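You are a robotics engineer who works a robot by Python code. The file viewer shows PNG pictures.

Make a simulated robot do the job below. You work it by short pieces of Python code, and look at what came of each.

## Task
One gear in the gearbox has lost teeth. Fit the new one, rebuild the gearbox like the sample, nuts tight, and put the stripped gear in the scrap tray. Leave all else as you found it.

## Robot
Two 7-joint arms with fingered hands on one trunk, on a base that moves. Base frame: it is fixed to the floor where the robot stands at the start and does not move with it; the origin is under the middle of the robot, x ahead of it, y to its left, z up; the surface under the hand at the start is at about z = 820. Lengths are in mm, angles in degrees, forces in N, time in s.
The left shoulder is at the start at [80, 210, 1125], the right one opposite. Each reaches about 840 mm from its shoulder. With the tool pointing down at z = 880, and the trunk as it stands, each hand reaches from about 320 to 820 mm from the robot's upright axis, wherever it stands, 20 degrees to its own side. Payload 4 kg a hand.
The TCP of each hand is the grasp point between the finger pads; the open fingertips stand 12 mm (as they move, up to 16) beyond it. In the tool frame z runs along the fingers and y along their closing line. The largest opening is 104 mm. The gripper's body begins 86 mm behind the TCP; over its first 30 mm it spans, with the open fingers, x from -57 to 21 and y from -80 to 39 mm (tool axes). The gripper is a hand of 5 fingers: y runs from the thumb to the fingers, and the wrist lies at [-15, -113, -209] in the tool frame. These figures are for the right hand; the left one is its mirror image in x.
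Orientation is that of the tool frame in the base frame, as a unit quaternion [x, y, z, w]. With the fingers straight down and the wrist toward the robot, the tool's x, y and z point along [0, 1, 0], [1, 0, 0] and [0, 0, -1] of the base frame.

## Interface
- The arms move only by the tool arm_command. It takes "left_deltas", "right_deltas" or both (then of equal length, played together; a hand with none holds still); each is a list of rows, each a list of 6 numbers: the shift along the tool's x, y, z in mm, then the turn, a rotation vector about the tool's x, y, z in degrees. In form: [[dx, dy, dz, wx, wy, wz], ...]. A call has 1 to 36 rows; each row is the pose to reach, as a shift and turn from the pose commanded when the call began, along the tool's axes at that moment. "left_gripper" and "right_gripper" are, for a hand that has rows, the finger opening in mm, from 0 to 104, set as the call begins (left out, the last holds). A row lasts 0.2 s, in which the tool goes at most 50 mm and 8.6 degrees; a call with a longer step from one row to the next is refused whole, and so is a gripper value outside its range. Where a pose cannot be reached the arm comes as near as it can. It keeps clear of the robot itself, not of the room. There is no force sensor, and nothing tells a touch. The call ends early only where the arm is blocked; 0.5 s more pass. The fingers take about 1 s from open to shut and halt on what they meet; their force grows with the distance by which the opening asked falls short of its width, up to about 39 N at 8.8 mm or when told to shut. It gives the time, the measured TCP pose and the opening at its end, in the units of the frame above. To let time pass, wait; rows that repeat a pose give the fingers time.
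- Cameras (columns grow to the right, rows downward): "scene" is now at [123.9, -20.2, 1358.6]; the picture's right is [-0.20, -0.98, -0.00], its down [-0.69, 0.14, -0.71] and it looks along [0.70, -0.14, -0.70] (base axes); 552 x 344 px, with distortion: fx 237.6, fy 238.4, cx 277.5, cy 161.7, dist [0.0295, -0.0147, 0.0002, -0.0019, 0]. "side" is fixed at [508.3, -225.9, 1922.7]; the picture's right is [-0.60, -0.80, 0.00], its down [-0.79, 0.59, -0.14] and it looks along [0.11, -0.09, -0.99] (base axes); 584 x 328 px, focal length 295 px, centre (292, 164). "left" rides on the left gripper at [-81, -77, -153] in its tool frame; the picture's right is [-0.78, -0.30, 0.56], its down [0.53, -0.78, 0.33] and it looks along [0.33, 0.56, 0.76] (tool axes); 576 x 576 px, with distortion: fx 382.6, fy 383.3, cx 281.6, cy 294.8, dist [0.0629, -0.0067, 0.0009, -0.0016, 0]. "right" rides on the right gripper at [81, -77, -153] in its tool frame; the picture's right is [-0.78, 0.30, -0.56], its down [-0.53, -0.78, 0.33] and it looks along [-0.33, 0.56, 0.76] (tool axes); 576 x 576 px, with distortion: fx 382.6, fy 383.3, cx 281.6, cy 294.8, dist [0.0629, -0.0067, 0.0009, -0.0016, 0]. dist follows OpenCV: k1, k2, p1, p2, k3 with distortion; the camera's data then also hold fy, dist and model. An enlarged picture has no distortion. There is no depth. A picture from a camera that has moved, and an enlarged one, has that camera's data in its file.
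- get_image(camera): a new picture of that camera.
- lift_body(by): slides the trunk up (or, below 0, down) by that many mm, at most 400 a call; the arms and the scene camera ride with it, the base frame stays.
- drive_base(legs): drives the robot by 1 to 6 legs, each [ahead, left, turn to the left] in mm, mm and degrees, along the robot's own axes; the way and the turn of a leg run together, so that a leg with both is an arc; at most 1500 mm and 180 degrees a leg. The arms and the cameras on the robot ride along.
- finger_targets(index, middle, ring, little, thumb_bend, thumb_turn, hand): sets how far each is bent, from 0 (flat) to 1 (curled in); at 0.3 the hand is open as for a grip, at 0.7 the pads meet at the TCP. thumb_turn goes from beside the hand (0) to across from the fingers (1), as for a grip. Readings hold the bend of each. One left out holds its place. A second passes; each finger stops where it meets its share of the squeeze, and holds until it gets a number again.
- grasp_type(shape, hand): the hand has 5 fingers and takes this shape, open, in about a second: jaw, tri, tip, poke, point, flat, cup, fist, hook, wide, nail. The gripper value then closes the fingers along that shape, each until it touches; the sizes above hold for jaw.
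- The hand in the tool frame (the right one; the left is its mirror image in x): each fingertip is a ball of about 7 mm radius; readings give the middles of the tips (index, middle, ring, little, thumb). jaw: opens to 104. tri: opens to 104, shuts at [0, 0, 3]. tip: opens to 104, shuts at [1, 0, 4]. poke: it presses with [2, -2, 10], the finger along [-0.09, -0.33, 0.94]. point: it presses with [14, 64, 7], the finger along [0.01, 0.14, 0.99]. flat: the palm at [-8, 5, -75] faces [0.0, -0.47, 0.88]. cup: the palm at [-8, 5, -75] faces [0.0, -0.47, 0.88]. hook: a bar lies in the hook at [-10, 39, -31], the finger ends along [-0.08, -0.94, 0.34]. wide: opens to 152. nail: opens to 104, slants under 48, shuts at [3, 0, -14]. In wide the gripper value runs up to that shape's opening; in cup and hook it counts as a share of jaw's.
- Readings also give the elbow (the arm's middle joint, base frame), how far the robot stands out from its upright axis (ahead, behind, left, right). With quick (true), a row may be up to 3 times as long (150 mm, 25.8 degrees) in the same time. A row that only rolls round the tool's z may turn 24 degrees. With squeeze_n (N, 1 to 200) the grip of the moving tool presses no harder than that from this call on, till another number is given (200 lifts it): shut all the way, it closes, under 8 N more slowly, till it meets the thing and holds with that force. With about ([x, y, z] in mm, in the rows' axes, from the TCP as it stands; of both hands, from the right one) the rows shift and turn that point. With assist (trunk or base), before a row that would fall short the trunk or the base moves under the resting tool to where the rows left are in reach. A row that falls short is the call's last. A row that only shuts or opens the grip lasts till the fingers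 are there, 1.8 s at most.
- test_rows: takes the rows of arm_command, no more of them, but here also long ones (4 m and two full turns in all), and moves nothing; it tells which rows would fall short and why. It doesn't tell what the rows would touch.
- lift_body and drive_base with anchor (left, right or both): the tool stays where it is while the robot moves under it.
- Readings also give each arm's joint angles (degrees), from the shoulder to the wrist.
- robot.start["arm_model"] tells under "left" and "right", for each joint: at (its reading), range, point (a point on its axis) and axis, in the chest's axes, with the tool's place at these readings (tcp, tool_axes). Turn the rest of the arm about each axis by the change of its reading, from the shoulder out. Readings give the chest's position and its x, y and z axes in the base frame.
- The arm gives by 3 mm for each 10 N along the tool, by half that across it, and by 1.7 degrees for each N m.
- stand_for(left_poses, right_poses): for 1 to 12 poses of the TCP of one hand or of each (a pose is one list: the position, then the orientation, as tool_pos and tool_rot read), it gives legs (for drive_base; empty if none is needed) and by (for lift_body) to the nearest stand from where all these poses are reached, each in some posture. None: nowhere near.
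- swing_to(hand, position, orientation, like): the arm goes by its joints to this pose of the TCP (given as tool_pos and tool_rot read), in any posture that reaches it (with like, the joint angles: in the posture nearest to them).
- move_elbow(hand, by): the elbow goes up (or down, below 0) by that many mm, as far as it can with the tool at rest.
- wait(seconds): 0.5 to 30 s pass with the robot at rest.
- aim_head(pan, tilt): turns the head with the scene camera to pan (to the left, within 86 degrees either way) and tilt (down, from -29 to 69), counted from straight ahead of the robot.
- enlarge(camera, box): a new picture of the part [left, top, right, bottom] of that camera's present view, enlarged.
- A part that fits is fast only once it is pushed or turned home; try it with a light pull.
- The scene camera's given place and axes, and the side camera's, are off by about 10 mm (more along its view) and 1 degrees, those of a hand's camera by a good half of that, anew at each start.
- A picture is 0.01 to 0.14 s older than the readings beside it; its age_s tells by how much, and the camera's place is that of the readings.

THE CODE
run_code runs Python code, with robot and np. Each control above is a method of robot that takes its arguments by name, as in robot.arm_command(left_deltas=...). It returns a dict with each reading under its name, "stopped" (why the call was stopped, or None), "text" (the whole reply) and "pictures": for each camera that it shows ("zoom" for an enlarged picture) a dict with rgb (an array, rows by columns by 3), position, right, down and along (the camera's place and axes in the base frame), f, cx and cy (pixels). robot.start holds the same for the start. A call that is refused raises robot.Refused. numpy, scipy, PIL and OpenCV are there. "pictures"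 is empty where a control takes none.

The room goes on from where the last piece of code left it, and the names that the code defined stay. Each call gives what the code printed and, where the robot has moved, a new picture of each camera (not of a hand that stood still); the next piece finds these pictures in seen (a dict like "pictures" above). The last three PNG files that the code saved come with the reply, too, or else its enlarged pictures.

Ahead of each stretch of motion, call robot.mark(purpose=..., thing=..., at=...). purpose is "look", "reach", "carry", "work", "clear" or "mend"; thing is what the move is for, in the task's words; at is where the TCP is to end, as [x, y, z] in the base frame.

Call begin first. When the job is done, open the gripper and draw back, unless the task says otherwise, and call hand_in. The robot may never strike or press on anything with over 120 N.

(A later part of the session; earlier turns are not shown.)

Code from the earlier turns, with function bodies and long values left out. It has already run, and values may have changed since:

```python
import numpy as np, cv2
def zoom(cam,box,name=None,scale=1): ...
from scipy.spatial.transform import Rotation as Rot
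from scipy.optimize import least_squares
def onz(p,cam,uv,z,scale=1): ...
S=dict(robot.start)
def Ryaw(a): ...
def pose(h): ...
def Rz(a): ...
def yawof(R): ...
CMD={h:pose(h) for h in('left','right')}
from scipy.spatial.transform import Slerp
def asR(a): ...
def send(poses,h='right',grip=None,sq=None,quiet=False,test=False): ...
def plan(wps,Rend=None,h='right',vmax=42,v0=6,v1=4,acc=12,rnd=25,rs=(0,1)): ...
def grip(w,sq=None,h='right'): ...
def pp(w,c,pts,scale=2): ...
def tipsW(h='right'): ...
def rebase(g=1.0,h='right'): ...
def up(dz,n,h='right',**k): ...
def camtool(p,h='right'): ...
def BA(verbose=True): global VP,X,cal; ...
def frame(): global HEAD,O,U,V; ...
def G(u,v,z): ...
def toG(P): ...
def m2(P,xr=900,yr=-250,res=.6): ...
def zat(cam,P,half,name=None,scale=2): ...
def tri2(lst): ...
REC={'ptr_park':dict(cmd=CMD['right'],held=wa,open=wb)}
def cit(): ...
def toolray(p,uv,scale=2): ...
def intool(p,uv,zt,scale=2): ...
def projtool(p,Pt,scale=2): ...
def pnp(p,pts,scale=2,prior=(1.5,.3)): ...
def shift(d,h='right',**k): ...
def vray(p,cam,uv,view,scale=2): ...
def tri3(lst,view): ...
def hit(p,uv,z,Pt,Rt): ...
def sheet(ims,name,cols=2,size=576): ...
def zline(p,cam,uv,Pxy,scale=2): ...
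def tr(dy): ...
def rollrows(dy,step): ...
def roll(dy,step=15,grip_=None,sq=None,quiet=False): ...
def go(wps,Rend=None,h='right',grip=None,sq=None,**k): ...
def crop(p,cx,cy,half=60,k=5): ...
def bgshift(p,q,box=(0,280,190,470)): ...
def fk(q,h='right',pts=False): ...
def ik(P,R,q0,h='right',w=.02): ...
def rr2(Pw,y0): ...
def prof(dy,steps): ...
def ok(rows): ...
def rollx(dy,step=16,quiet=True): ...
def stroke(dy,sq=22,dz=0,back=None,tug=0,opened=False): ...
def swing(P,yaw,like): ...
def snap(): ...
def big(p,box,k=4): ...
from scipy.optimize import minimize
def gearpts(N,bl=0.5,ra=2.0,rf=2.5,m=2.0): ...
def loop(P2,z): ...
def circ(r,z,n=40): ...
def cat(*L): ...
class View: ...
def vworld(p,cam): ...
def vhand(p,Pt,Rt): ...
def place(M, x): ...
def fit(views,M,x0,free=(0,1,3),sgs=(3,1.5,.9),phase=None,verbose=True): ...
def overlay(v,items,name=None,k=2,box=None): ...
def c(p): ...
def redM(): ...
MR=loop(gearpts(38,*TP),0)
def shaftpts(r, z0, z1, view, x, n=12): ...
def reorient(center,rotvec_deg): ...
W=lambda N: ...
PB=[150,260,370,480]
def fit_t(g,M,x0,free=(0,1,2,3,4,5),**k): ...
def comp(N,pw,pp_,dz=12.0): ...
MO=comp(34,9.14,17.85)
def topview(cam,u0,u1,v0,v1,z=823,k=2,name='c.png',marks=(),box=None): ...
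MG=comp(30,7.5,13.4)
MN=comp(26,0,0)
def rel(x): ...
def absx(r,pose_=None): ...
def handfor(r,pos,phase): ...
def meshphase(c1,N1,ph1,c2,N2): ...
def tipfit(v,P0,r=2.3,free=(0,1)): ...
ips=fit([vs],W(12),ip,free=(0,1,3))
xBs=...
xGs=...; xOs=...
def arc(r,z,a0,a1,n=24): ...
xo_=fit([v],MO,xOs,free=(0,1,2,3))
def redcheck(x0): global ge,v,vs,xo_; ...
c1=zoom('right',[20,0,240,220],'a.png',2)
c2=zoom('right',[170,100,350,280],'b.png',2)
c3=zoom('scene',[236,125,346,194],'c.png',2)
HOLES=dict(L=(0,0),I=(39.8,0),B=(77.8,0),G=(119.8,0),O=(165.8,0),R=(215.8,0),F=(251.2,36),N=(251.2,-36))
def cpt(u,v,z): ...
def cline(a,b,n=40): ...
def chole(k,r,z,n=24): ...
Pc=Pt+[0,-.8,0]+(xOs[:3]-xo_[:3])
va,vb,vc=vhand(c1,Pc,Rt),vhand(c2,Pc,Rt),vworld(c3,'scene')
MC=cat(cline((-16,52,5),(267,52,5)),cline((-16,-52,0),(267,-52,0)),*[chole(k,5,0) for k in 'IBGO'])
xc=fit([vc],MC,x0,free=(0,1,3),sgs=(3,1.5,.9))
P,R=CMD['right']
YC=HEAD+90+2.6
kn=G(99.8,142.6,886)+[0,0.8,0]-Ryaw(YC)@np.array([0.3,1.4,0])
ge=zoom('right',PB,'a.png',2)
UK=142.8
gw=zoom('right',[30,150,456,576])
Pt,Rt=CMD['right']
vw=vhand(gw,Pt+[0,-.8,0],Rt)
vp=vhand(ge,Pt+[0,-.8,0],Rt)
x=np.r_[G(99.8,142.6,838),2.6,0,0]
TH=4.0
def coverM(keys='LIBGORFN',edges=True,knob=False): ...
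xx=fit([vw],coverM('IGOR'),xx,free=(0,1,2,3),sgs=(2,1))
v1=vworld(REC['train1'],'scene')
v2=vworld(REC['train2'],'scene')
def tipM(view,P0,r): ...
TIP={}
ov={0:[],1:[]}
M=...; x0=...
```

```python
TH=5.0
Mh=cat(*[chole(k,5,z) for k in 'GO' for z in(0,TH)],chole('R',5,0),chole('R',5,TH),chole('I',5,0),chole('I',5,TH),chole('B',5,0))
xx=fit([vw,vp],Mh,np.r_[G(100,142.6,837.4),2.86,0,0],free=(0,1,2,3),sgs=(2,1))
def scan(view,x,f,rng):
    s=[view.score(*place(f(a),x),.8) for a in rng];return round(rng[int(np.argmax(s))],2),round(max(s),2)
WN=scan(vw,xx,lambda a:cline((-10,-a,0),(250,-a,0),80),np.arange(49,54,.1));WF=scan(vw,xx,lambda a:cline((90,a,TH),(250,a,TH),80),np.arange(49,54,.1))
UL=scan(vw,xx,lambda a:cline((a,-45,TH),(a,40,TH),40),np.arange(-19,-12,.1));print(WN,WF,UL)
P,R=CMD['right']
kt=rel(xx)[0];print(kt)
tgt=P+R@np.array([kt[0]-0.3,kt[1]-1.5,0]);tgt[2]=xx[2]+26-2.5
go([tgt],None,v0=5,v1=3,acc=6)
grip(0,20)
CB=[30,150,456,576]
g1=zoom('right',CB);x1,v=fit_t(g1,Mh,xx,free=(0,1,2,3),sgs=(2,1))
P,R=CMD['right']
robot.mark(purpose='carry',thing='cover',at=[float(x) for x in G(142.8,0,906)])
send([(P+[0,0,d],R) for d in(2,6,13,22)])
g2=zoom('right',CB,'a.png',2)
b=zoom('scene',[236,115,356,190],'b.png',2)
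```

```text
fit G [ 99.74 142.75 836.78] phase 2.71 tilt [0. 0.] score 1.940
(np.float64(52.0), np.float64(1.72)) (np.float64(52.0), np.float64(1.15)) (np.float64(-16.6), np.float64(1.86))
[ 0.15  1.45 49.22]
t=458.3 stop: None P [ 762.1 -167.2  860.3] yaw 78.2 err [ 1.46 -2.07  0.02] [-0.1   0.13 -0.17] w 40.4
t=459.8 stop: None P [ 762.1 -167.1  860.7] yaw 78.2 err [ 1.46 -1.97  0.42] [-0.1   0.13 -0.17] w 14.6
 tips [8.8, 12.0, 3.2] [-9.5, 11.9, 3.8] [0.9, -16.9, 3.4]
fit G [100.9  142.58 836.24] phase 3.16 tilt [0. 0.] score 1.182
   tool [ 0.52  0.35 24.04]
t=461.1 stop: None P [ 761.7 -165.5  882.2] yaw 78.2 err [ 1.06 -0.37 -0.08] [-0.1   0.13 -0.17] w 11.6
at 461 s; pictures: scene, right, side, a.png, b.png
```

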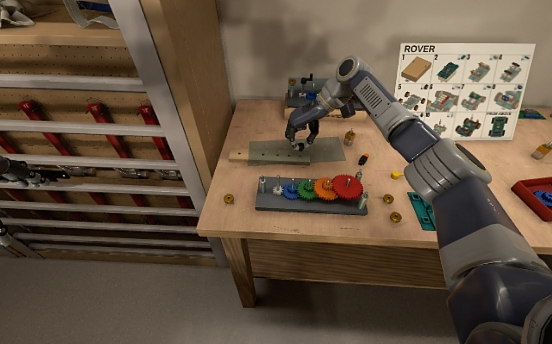

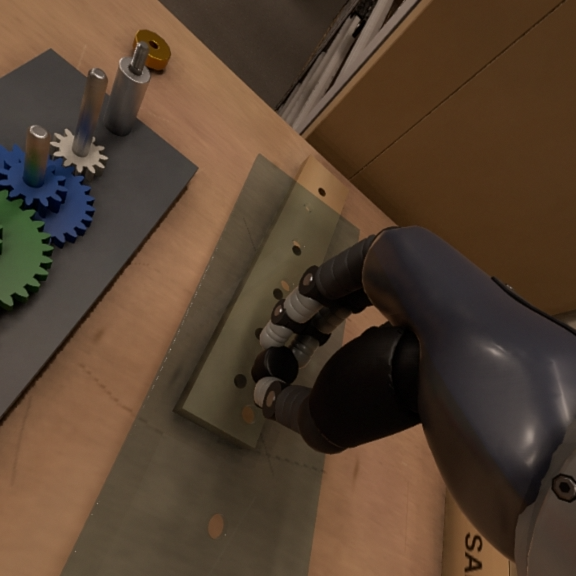

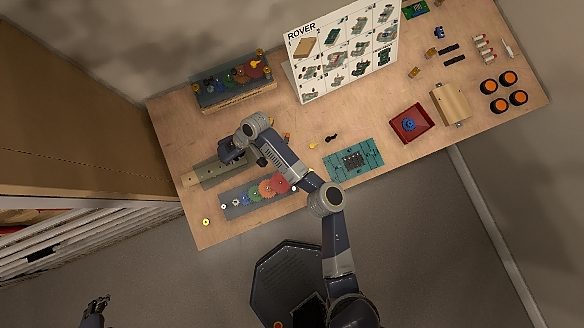

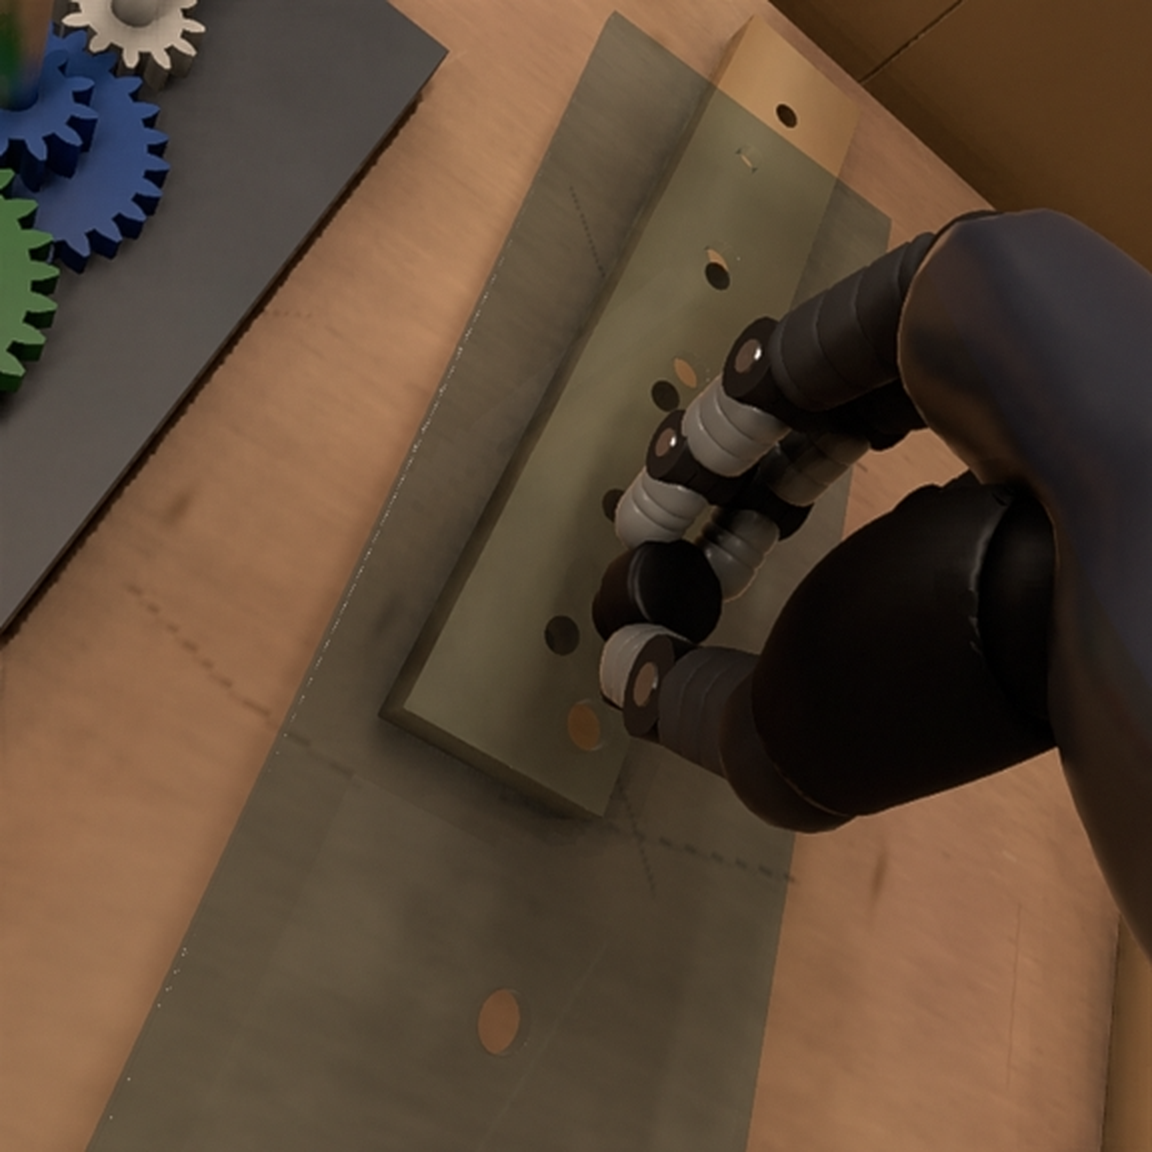

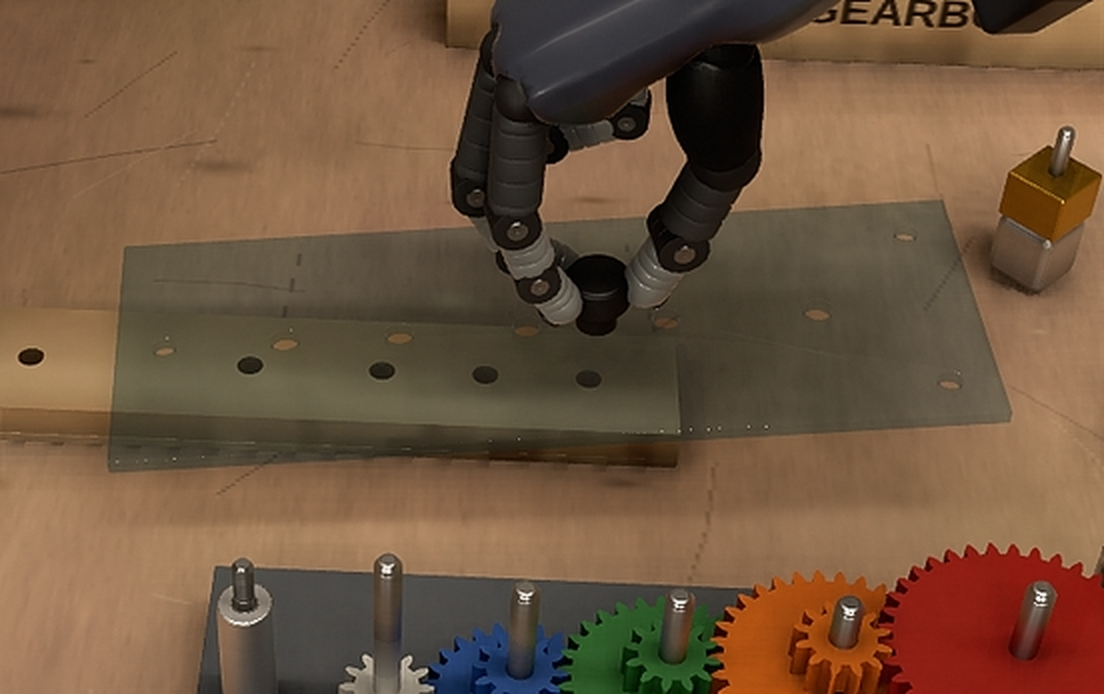

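```python
U0,U1,WW=-16.3,267.3,52.0
CORN=dict(FLt=(U0,WW,TH),FRt=(U1,WW,TH),NLb=(U0,-WW,0),NRb=(U1,-WW,0),NLt=(U0,-WW,TH),NRt=(U1,-WW,TH))
def cmodel(k): return cpt(*CORN[k]) if k in CORN else cpt(*HOLES[k],TH/2)
def cfit(obs,x0):
    def res(x):
        return np.concatenate([((vv.proj(place((cmodel(k)[None],np.zeros((1,3))),x)[0])[0]+.5)*2-.5-np.array(uv)) for vv,d in obs for k,uv in d.items()])
    s=least_squares(res,x0);print('resid',np.round(s.fun,0));return s.x
def creport(x):
    R_=Rot.from_rotvec(np.radians([x[4],x[5],0])).as_matrix()@Rz(x[3])
    print('knob',toG(x[:3]),'yaw %.2f'%x[3],'pitch (right end up) %.2f'%np.degrees((R_@U)[2]),'roll (far side up) %.2f'%np.degrees((R_@V)[2]))
Pt,Rt=CMD['right'];vh=vhand(g2,Pt+[0,-.8,0],Rt);vs=vworld(b,'scene')
oh=dict(NLt=(615,10),FLt=(891,220),L=(746,159),B=(686,372),O=(584,725),R=(499,1021))
os_=dict(FLt=(124,247),FRt=(942,199),NLb=(108,471),NRb=(1009,421),L=(163,351),I=(285,345),B=(399,339),G=(526,331),O=(665,323),R=(817,315),F=(904,237),N=(949,384))
xa=cfit([(vh,oh)],x1+[0,0,22,0,0,0]);creport(xa)
xb=cfit([(vs,os_)],x1+[0,0,22,0,0,0]);creport(xb)
xab=cfit([(vh,oh),(vs,os_)],xa);creport(xab);print(rel(xab)[0])
```

```text
resid [-0. -1.  1. -0. -0.  2. -1. -0.  0.  0.  0. -0.]
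knob [101.3  142.71 859.07] yaw 4.76 pitch (right end up) 3.29 roll (far side up) 0.86
resid [-0.  0.  0.  1. -1.  1.  0.  1.  2.  0. -0. -0.  0. -1.  0. -0.  0. -0.  0. -1. -0.  1. -1. -1.]
knob [101.16 144.82 858.37] yaw 4.64 pitch (right end up) 3.16 roll (far side up) 0.14
resid [ 3. -3.  2.  0.  2.  2.  2. -1.  2.  0.  2.  0. -1.  2.  2.  0. -2.  4.  2.  2.  1.  3. -1.  2.  0.  1.  0.  1.  1.  1.  1.  0.  1.  1.  1.  1.]
knob [101.24 142.95 859.46] yaw 4.72 pitch (right end up) 3.23 roll (far side up) 0.37
[ 0.17 -0.   22.82]
at 461 s; pictures: none, as the robot has not moved
```

```python
xab[4:]=(xab[4:]+xa[4:])/2
rc=rel(xab)
Ph,Rh=handfor(rc,G(UK,0,915),0);print(Ph,yawof(Rh))
P,R=CMD['right']
go([[P[0]-8,P[1],945],[Ph[0]+6,Ph[1],947],Ph],Rh,v0=5,v1=2.5,acc=5,rnd=35,rs=(.0,.7),vmax=28)
print(S['right_elbow'],S['right_joint angles'],S['chest position'])
g2=zoom('right',CB,'a.png',2)
b=zoom('scene',[250,140,380,221],'b.png',2)
Pt,Rt=CMD['right'];vh=vhand(g2,Pt+[0,-.8,0],Rt);vs=vworld(b,'scene')
x=absx(rc)
def cpred(vv,x,keys=None):
    out={}
    for k in keys or list(CORN)+list(HOLES):
        a=(vv.proj(place((cmodel(k)[None],np.zeros((1,3))),x)[0])[0]+.5)*2-.5
        if (a>0).all() and a[0]<2*vv.p['rgb'].shape[1] and a[1]<2*vv.p['rgb'].shape[0]: out[k]=tuple(int(round(t)) for t in a)
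    print(out);return out
cpred(vh,x);cpred(vs,x);
```

```text
[ 611.77 -171.56  937.78] 73.60790615772382
t=464.0 stop: None P [ 613.2 -172.   937.1] yaw 73.5 err [ 1.43 -0.44 -0.68] [ 0.14  0.06 -0.08] w 12.0
[351.5, -412.8, 1003.6] [52.7, 70.0, -60.7, 85.1, 96.3, -88.6, -45.1] [118.6, 29.9, 1117.5]
{'FLt': (893, 220), 'NLb': (608, 20), 'NLt': (617, 8), 'L': (748, 161), 'I': (719, 260), 'B': (687, 372), 'G': (645, 520), 'O': (586, 725), 'R': (501, 1021)}
{'FLt': (65, 142), 'FRt': (1000, 178), 'NLb': (23, 417), 'NRb': (1078, 464), 'NLt': (22, 406), 'NRt': (1083, 452), 'L': (101, 274), 'I': (239, 280), 'B': (370, 285), 'G': (517, 291), 'O': (678, 298), 'R': (854, 305), 'F': (954, 220), 'N': (1007, 409)}
at 464 s; pictures: scene, right, side, a.png, b.png
```

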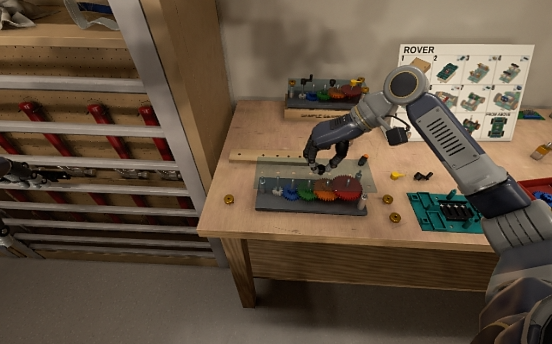

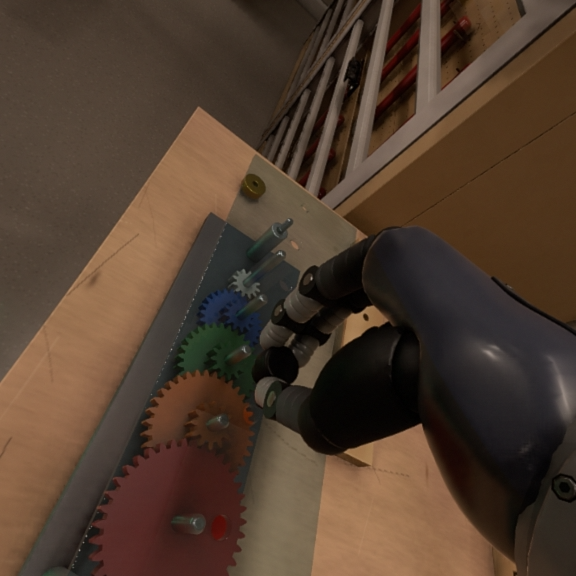

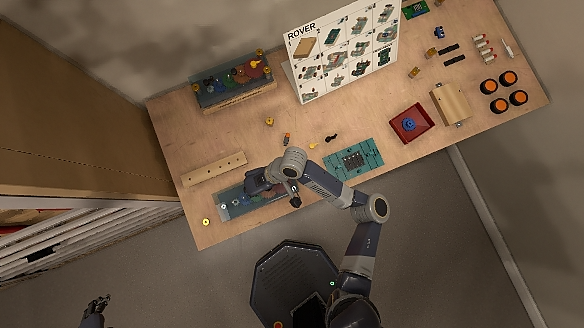

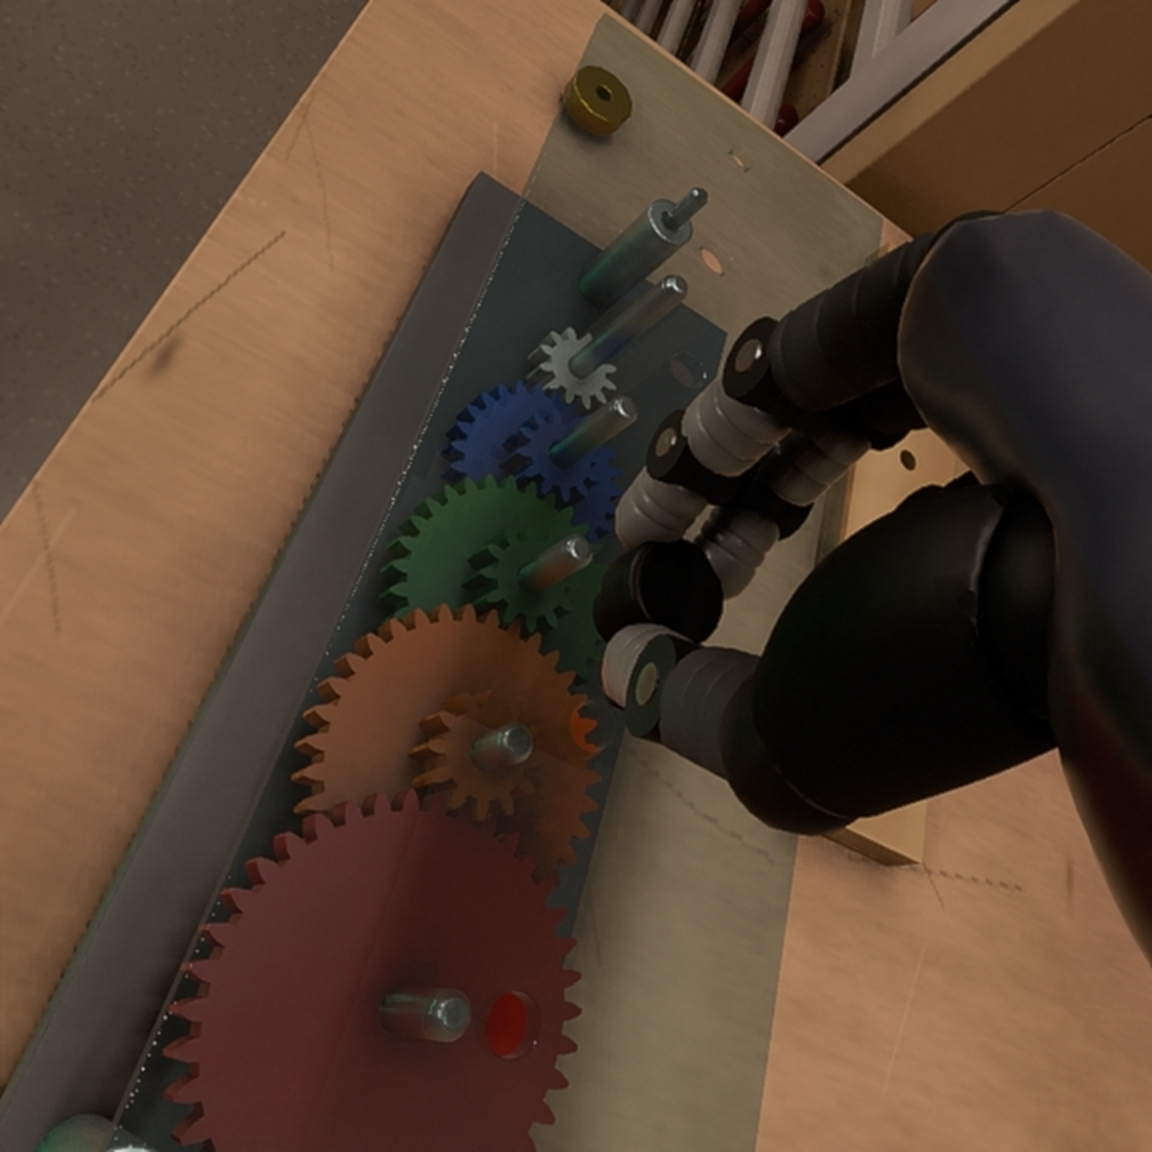

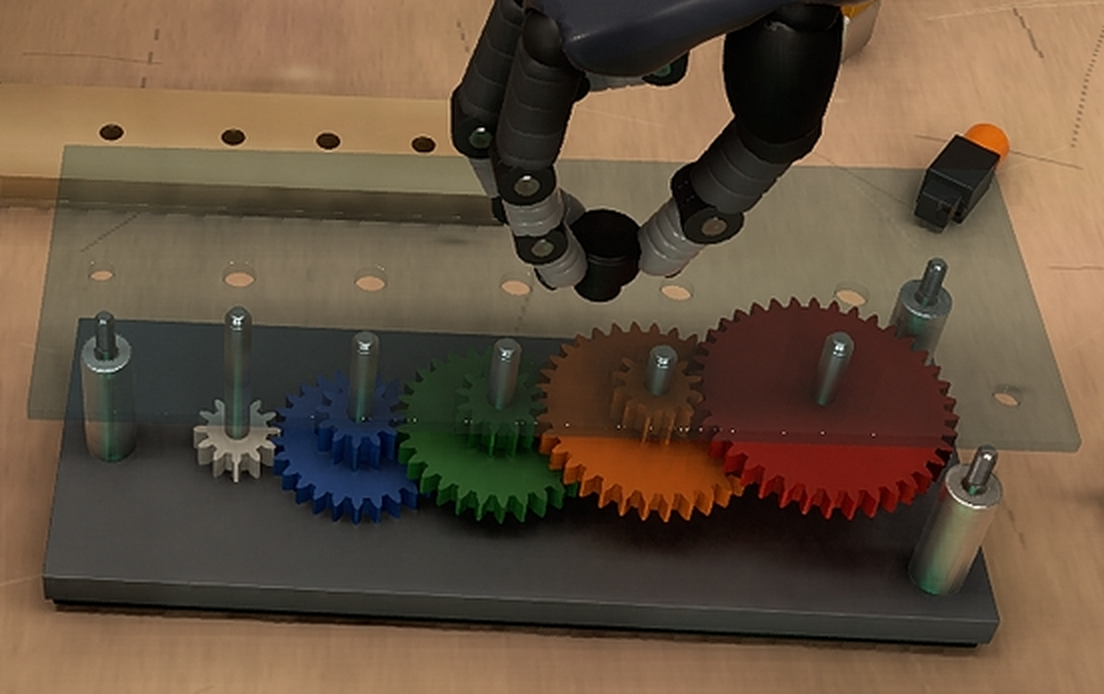

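```python
def cR(x): return Rot.from_rotvec(np.radians([x[4],x[5],0])).as_matrix()@Rz(x[3])
def coverview(view,x,keys,edges):
    """model points that this camera can see: the clear lens of each hole and the outline"""
    C=cR(x).T@(view.P-x[:3]);L=[]
    for k in keys:
        r=4 if k in 'LFN' else 5;c=cpt(*HOLES[k],0)
        for z,z2 in((0,TH),(TH,0)):
            p,t=chole(k,r,z,48);q=p+(C-p)*((z2-z)/(C[2]-z));m=np.linalg.norm((q-c)[:,:2],axis=1)<r
            L.append((p[m],t[m]))
    cu,cv=C@U+UK,C@V
    E=dict(N=lambda a,b:cline((a,-WW,0 if cv<-WW else TH),(b,-WW,0 if cv<-WW else TH),max(6,int((b-a)/4))),
           F=lambda a,b:cline((a,WW,TH),(b,WW,TH),max(6,int((b-a)/4))),
           L=lambda a,b:cline((U0,a,0 if cu<U0 else TH),(U0,b,0 if cu<U0 else TH),max(6,int((b-a)/4))),
           R=lambda a,b:cline((U1,a,0 if cu>U1 else TH),(U1,b,0 if cu>U1 else TH),max(6,int((b-a)/4))))
    L+=[E[e](a,b) for e,a,b in edges]
    return cat(*L)
def multifit(items,x0,free=range(6),sgs=(2,1,.8),sc=(1,1,1,.4,.6,.6)):
    x=np.array(x0,float);free=list(free);sc=np.array(sc)
    for sg in sgs:
        def c(d):
            y=x.copy();y[free]+=d*sc[free];return -sum(w*v.score(*place(M,y),sg) for v,M,w in items)
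        n=len(free)
        for rep in range(2):
            r=minimize(c,np.zeros(n),method='Nelder-Mead',options=dict(initial_simplex=np.r_[np.zeros((1,n)),np.eye(n)*.3*sg],xatol=.01,fatol=1e-5,maxfev=300*n))
            x[free]+=r.x*sc[free]
    return x,-r.fun
# where the gears stand, by the scene camera (pictures from before the cover came)
v1=vworld(REC['train1'],'scene');v2=vworld(REC['train2'],'scene')
GP=dict(I=fit([v1],W(12),ips,free=(0,1,3)),B=fit([v1],MN,xBs,free=(0,1,3)),G=fit([v1],MG,xGs,free=(0,1,3)),O=fit([v2],MO,xOs,free=(0,1,3)),R=fit([v2],MR,[*G(215.7,.3,876.7),-37.7,0,0],free=(0,1,3)))
def visible_train():
    out=[];Ms=dict(I=W(12),B=MN,G=MG,O=MO,R=MR);rad=dict(G=31.6,O=35.6,R=39.6)
    for k in 'IBGOR':
        p,t=place(Ms[k],GP[k]);m=np.ones(len(p),bool)
        for k2 in rad:
            if k2!=k: m&=~((p[:,2]<GP[k2][2]-1)&(np.linalg.norm((p-GP[k2][:3])[:,:2],axis=1)<rad[k2]+3))
        out.append((p[m],t[m]))
    return cat(*out)
TRAIN=visible_train()
def handpose(g,M=None,P0=None,R0=None):
    M=M or TRAIN
    if P0 is None: P0,R0=CMD['right'];P0=P0+[0,-.8,0]
    v0=vhand(g,P0,R0);t,Q=cit();x=np.zeros(6);sc=np.array([1,1,1,.4,.4,.4])
    a=v0.proj(M[0]);m=(a>3).all(1)&(a<g['rgb'].shape[0]-3).all(1);M=(M[0][m],M[1][m])
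    def setp(x):
        R=Rot.from_rotvec(np.radians(x[3:])).as_matrix()@R0;P=P0+x[:3];v0.P=P+R@t;v0.R=R@Q;return P,R
    for sg in(2,1,.8):
        def c(d):
            y=x+d*sc;setp(y);return -v0.score(*M,sg)+.01*np.sum((y[3:]/.4)**2)
        r=minimize(c,np.zeros(6),method='Nelder-Mead',options=dict(initial_simplex=np.r_[np.zeros((1,6)),np.eye(6)*.3*sg],xatol=.01,fatol=1e-5,maxfev=1800));x=x+r.x*sc
    P,R=setp(x);print('hand vs CMD',P-CMD['right'][0],x[3:],'score %.2f'%-r.fun);return P,R,v0
Pth,Rth,vh=handpose(g2)
sL=zoom('scene',[250,150,320,194]);sR_=zoom('scene',[315,152,385,196]);vL,vR=vworld(sL,'scene'),vworld(sR_,'scene')
oh=dict(L=(739,160),I=(712,261),B=(683,373),R=(507,1025))
os_=dict(FLt=(64,146),NLb=(27,417),NRb=(1077,451),L=(101,274),I=(239,279),B=(370,283),G=(516,287),O=(676,292),R=(850,298),N=(1006,398))
xa=cfit([(vh,oh),(vs,os_)],x);creport(xa)
EH=[('N',-10,245),('F',150,225),('L',-48,48)]
def coverfit(x0):
    items=[(vh,coverview(vh,x0,'LIBOR',EH),1),(vL,coverview(vL,x0,'LIBG',[('N',-14,110),('F',-14,100),('L',-50,50)]),.6),(vR,coverview(vR,x0,'ORN',[('N',150,265),('F',200,240),('R',-50,40)]),.6)]
    x,s=multifit(items,x0);creport(x);print('score',s)
    for k in HOLES:
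        q=toG(place((cpt(*HOLES[k],0)[None],np.zeros((1,3))),x)[0][0]);print(' ',k,np.round(q[:2]-HOLES[k],2),round(q[2],1),end=';')
    print();return x,items
xc,items=coverfit(xa)
overlay(vh,[place(items[0][1],xc)[0],TRAIN[0]],'a.png');sheet([overlay(vL,[place(items[1][1],xc)[0]]),overlay(vR,[place(items[2][1],xc)[0]])],'b.png',1,1104)
```

```text
fit G [ 39.64  -0.7  849.3 ] phase 17.50 tilt [0. 0.] score 2.626
fit G [ 77.43   0.47 846.9 ] phase 41.22 tilt [0. 0.] score 1.926
fit G [119.68   0.24 856.9 ] phase -0.76 tilt [0. 0.] score 1.882
fit G [165.73  -0.07 866.9 ] phase 21.04 tilt [0. 0.] score 1.996
fit G [215.55   0.5  876.7 ] phase -37.81 tilt [0. 0.] score 2.563
hand vs CMD [ 1.92 -1.3   0.59] [ 0.2  -0.04 -0.1 ] score 1.61
resid [-0.  1. -0. -0. -1.  0.  0. -0. -1. -1. -1. -1. -0. -0.  1.  0.  0. -0.  0. -0.  0.  0.  0.  0.  1. -0. -1. -1.]
knob [142.85   2.48 914.16] yaw 0.92 pitch (right end up) -0.16 roll (far side up) -1.08
knob [142.91   2.23 914.41] yaw 0.94 pitch (right end up) -0.06 roll (far side up) -0.19
score 3.444195080177467
  L [ 0.13 -0.12] 914.6;  I [0.12 0.53] 914.5;  B [0.12 1.16] 914.5;  G [0.11 1.85] 914.4;  O [0.11 2.6 ] 914.4;  R [0.1  3.42] 914.3;  F [-0.5  4. ] 914.2;  N [0.69 4.01] 914.4;
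at 464 s; pictures: a.png, b.png
```

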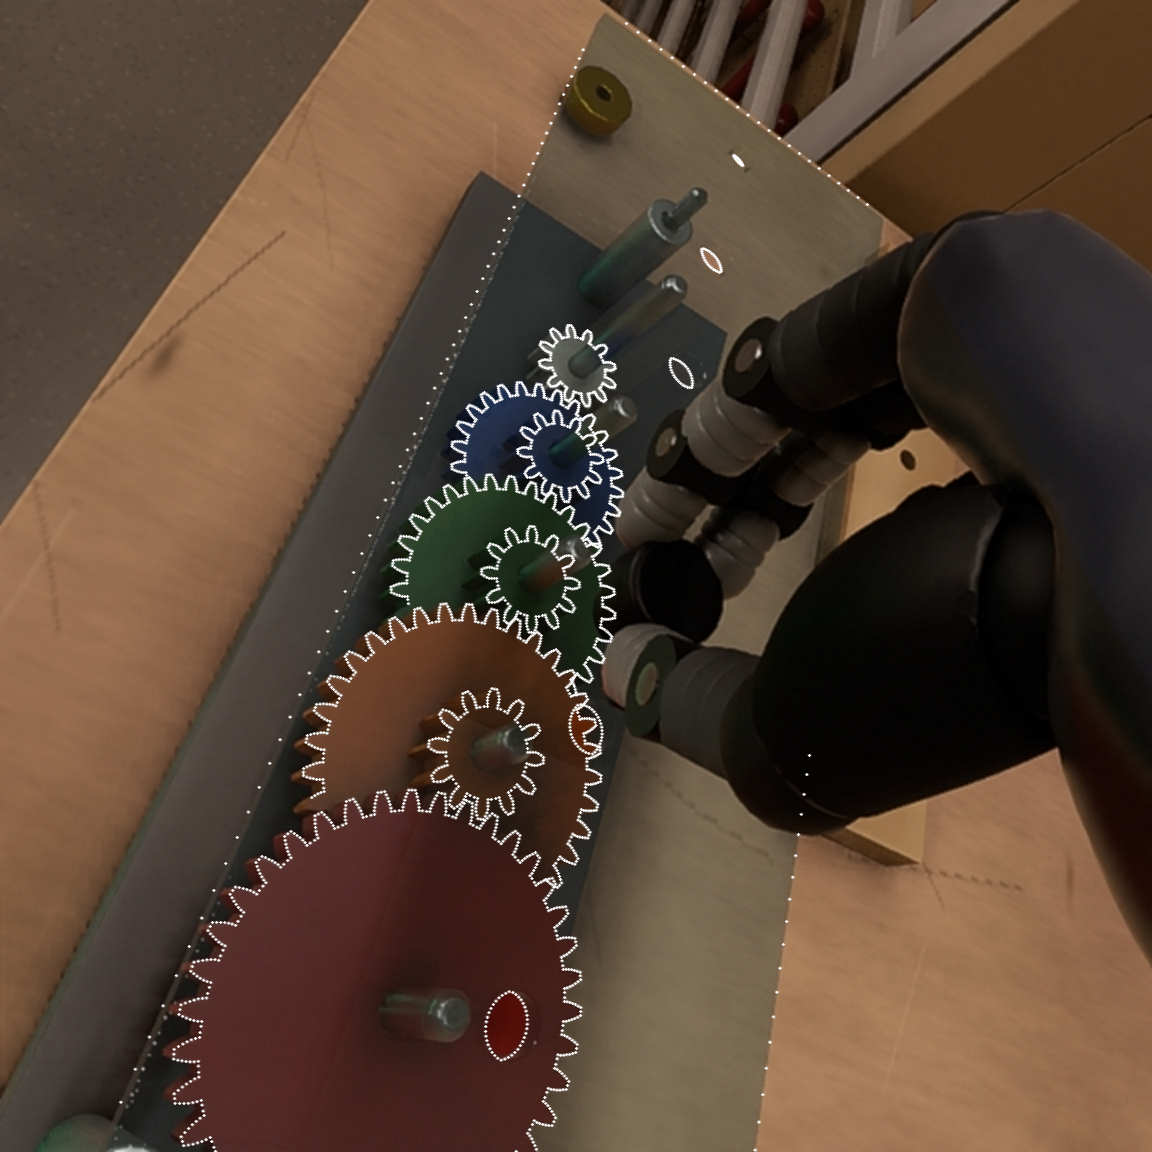

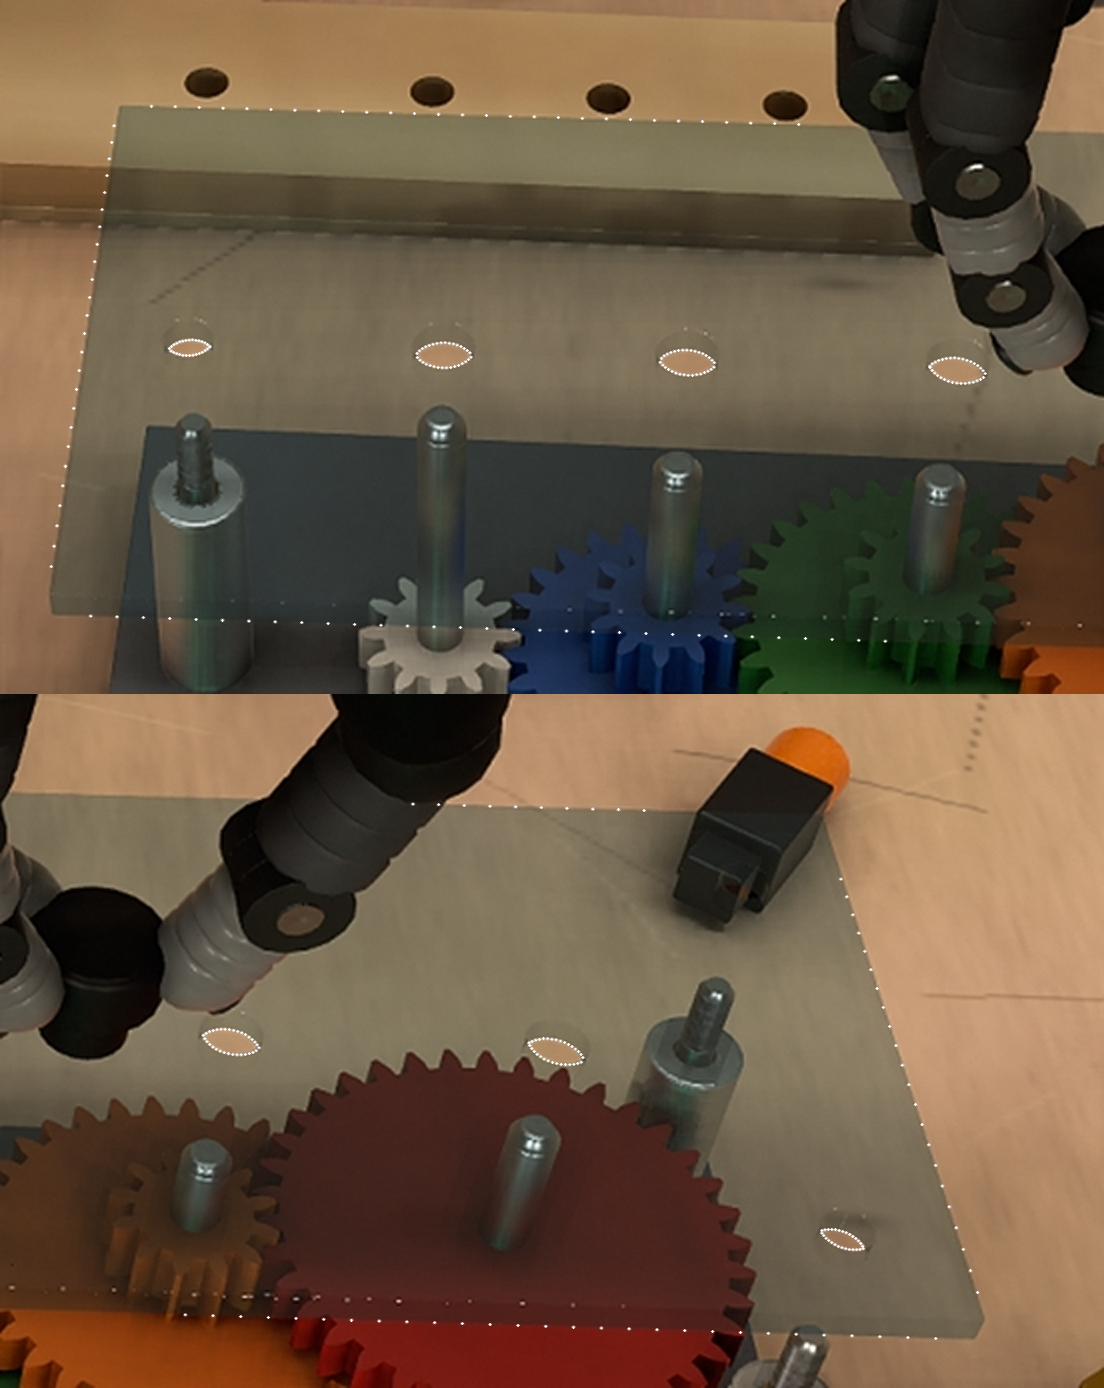

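```python
def tri_v(obs,x0):
    f=lambda P:np.concatenate([(vv.proj(P[None])[0]+.5)*2-.5-np.array(uv) for vv,uv in obs])
    s=least_squares(f,x0);return s.x,np.abs(s.fun).max()
for k,uh,vv,us in(('L',(698,192),vL,(194,421)),('I',(677,283),vL,(441,417)),('B',(626,405),vL,(677,462)),('G',(581,546),vL,(940,474)),('O',(517,744),vR,(207,457)),('R',(451,1014),vR,(536,433))):
    P_,e=tri_v([(vh,uh),(vv,us)],G(*HOLES[k],898));TIP[k]=P_;print(k,toG(P_)-[*HOLES[k],0],round(e,1))
for k,us in(('F',(716,292)),('N',(808,641))): print(k,toG(onz(sR_,'scene',us,TIP['L'][2],2))-[*HOLES[k],0])
def covermove(xc,target,yaw=0,kt=1.):
    """hand pose (commanded frame) that takes the cover from xc to target, level"""
    P,R=CMD['right'];Pt_=Pth
    D=Rot.from_matrix(Rz(yaw)@cR(xc).T).as_rotvec();D[:2]*=kt;D=Rot.from_rotvec(D).as_matrix()
    Pn=np.array(target)+D@(Pt_-xc[:3]);return P+(Pn-Pt_),D@R
```

```text
L [  0.32  -0.66 899.99] 2.9
I [ -0.1   -0.27 903.14] 1.5
B [ -0.31  -0.1  894.56] 1.3
G [ -0.45  -0.24 894.57] 0.7
O [  0.05   0.56 892.95] 2.3
R [ -0.3   -0.05 902.64] 2.0
F [ -0.75  -1.01 899.99]
N [ -0.8   -0.67 899.99]
at 464 s; pictures: none, as the robot has not moved
```

```python
P1,R1=covermove(xc,G(UK-0.15,-0.1,906),0,kt=.7)
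P,R=CMD['right'];sl_=Slerp([0,1],Rot.from_matrix([R,R1]))
send([(P+(P1-P)*[min(1,f*1.5),min(1,f*1.5),f],sl_(min(1,f*1.5)).as_matrix()) for f in(.25,.55,.85,1)])
def covermeasure(xguess,save=True):
    global g2,Pth,Rth,vh,vL,vR,sL,sR_,items
    g2=zoom('right',CB);Pth,Rth,vh=handpose(g2,P0=CMD['right'][0]+[1.5,-1.2,.4],R0=CMD['right'][1])
    sL=zoom('scene',[250,153,320,197]);sR_=zoom('scene',[315,155,385,199]);vL,vR=vworld(sL,'scene'),vworld(sR_,'scene')
    xc,items=coverfit(xguess)
    if save:
        overlay(vh,[place(items[0][1],xc)[0]],'a.png');sheet([overlay(vL,[place(items[1][1],xc)[0]]),overlay(vR,[place(items[2][1],xc)[0]])],'b.png',1,1104)
    return xc
xc=covermeasure(np.r_[G(UK,0,906),0,0,0])
```

```text
t=465.1 stop: None P [ 612.6 -171.2  930.2] yaw 72.6 err [ 3.09 -0.5   0.82] [ 0.06 -0.01 -0.07] w 11.7
hand vs CMD [ 1.33 -1.94  0.59] [ 0.16 -0.05 -0.07] score 1.57
knob [143.44  -0.59 905.94] yaw 1.29 pitch (right end up) 0.35 roll (far side up) -0.09
score 3.4307577458506624
  L [ 0.68 -3.8 ] 905.1;  I [ 0.67 -2.91] 905.3;  B [ 0.66 -2.05] 905.5;  G [ 0.65 -1.1 ] 905.8;  O [ 0.64 -0.07] 906.1;  R [0.62 1.06] 906.4;  F [-0.2   1.85] 906.5;  N [1.42 1.87] 906.7;
at 465 s; pictures: scene, right, side, a.png, b.png
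```

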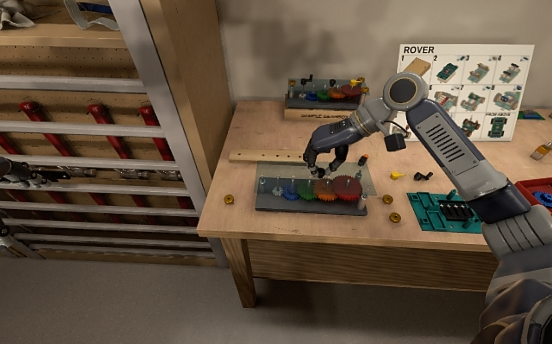

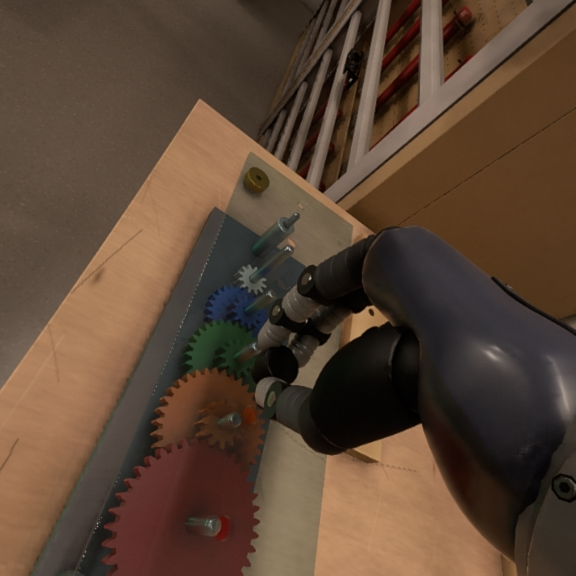

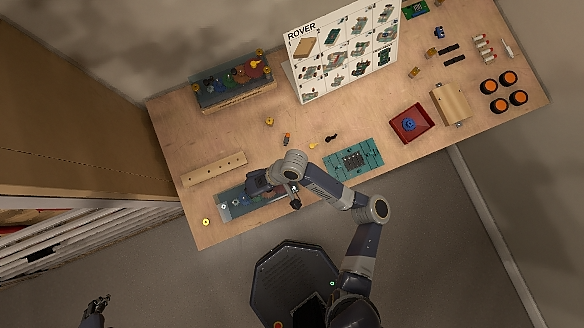

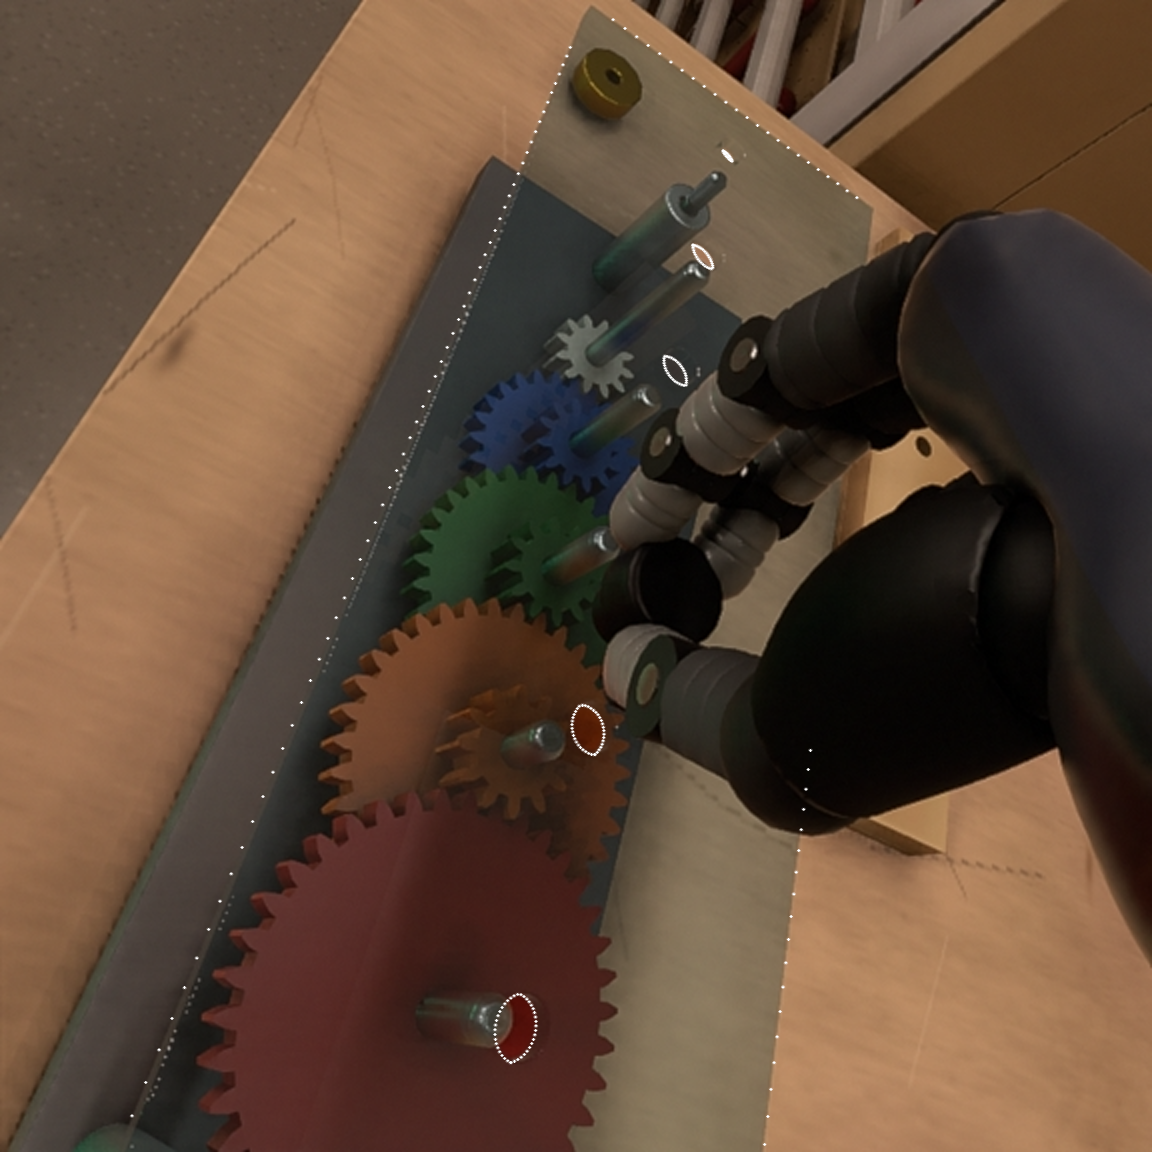

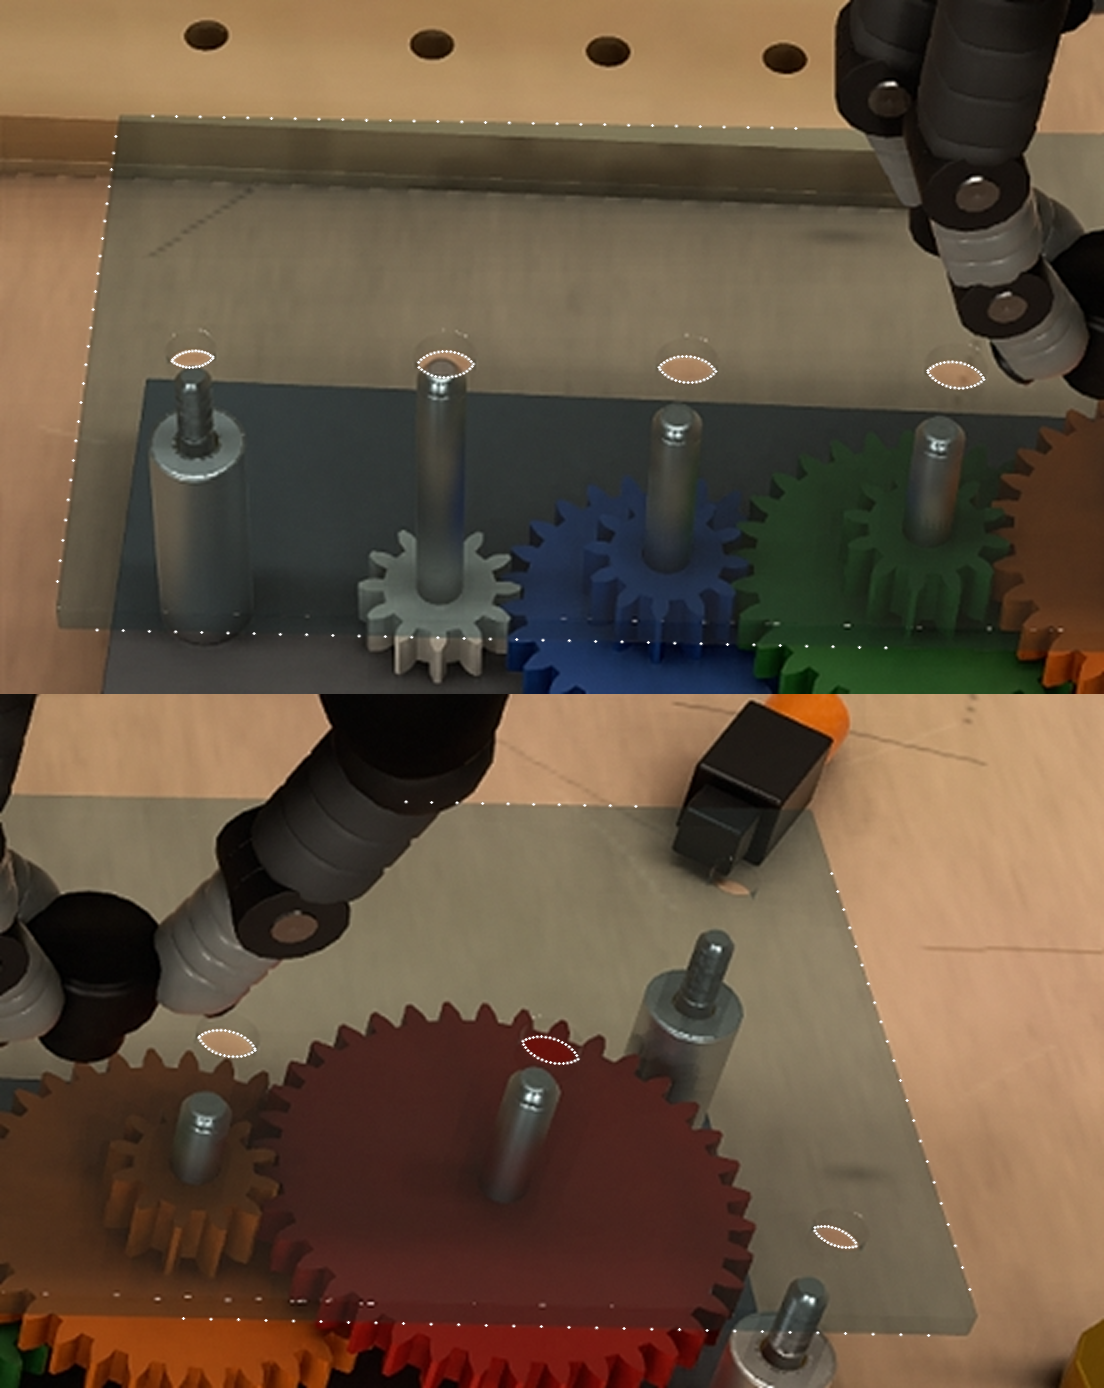

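```python
P1,R1=covermove(xc,G(UK-0.1,-0.1,905.0),-0.15,kt=1)
P,R=CMD['right'];sl_=Slerp([0,1],Rot.from_matrix([R,R1]))
send([(P+(P1-P)*f,sl_(f).as_matrix()) for f in(.2,.55,.85,1)])
print([S['right_fingertips'][i] for i in(0,1,4)])
xc=covermeasure(np.r_[G(UK,0,905),0,0,0])
```

```text
t=466.0 stop: None P [ 610.7 -171.8  928.6] yaw 71.3 err [ 0.64 -1.57  0.17] [-0.12  0.29  0.09] w 11.7
[[8.5, 12.6, 4.5], [-8.9, 12.4, 3.7], [-0.1, -15.2, 1.9]]
hand vs CMD [ 0.59 -1.88  0.05] [0.05 0.08 0.1 ] score 1.58
knob [142.85  -0.91 904.65] yaw 0.21 pitch (right end up) 0.10 roll (far side up) -0.38
score 3.3953031673896477
  L [ 0.05 -1.44] 904.4;  I [ 0.05 -1.29] 904.5;  B [ 0.05 -1.15] 904.5;  G [ 0.05 -0.99] 904.6;  O [ 0.05 -0.82] 904.7;  R [ 0.05 -0.63] 904.8;  F [-0.09 -0.5 ] 904.6;  N [ 0.18 -0.5 ] 905.1;
at 466 s; pictures: scene, side, a.png, b.png
```

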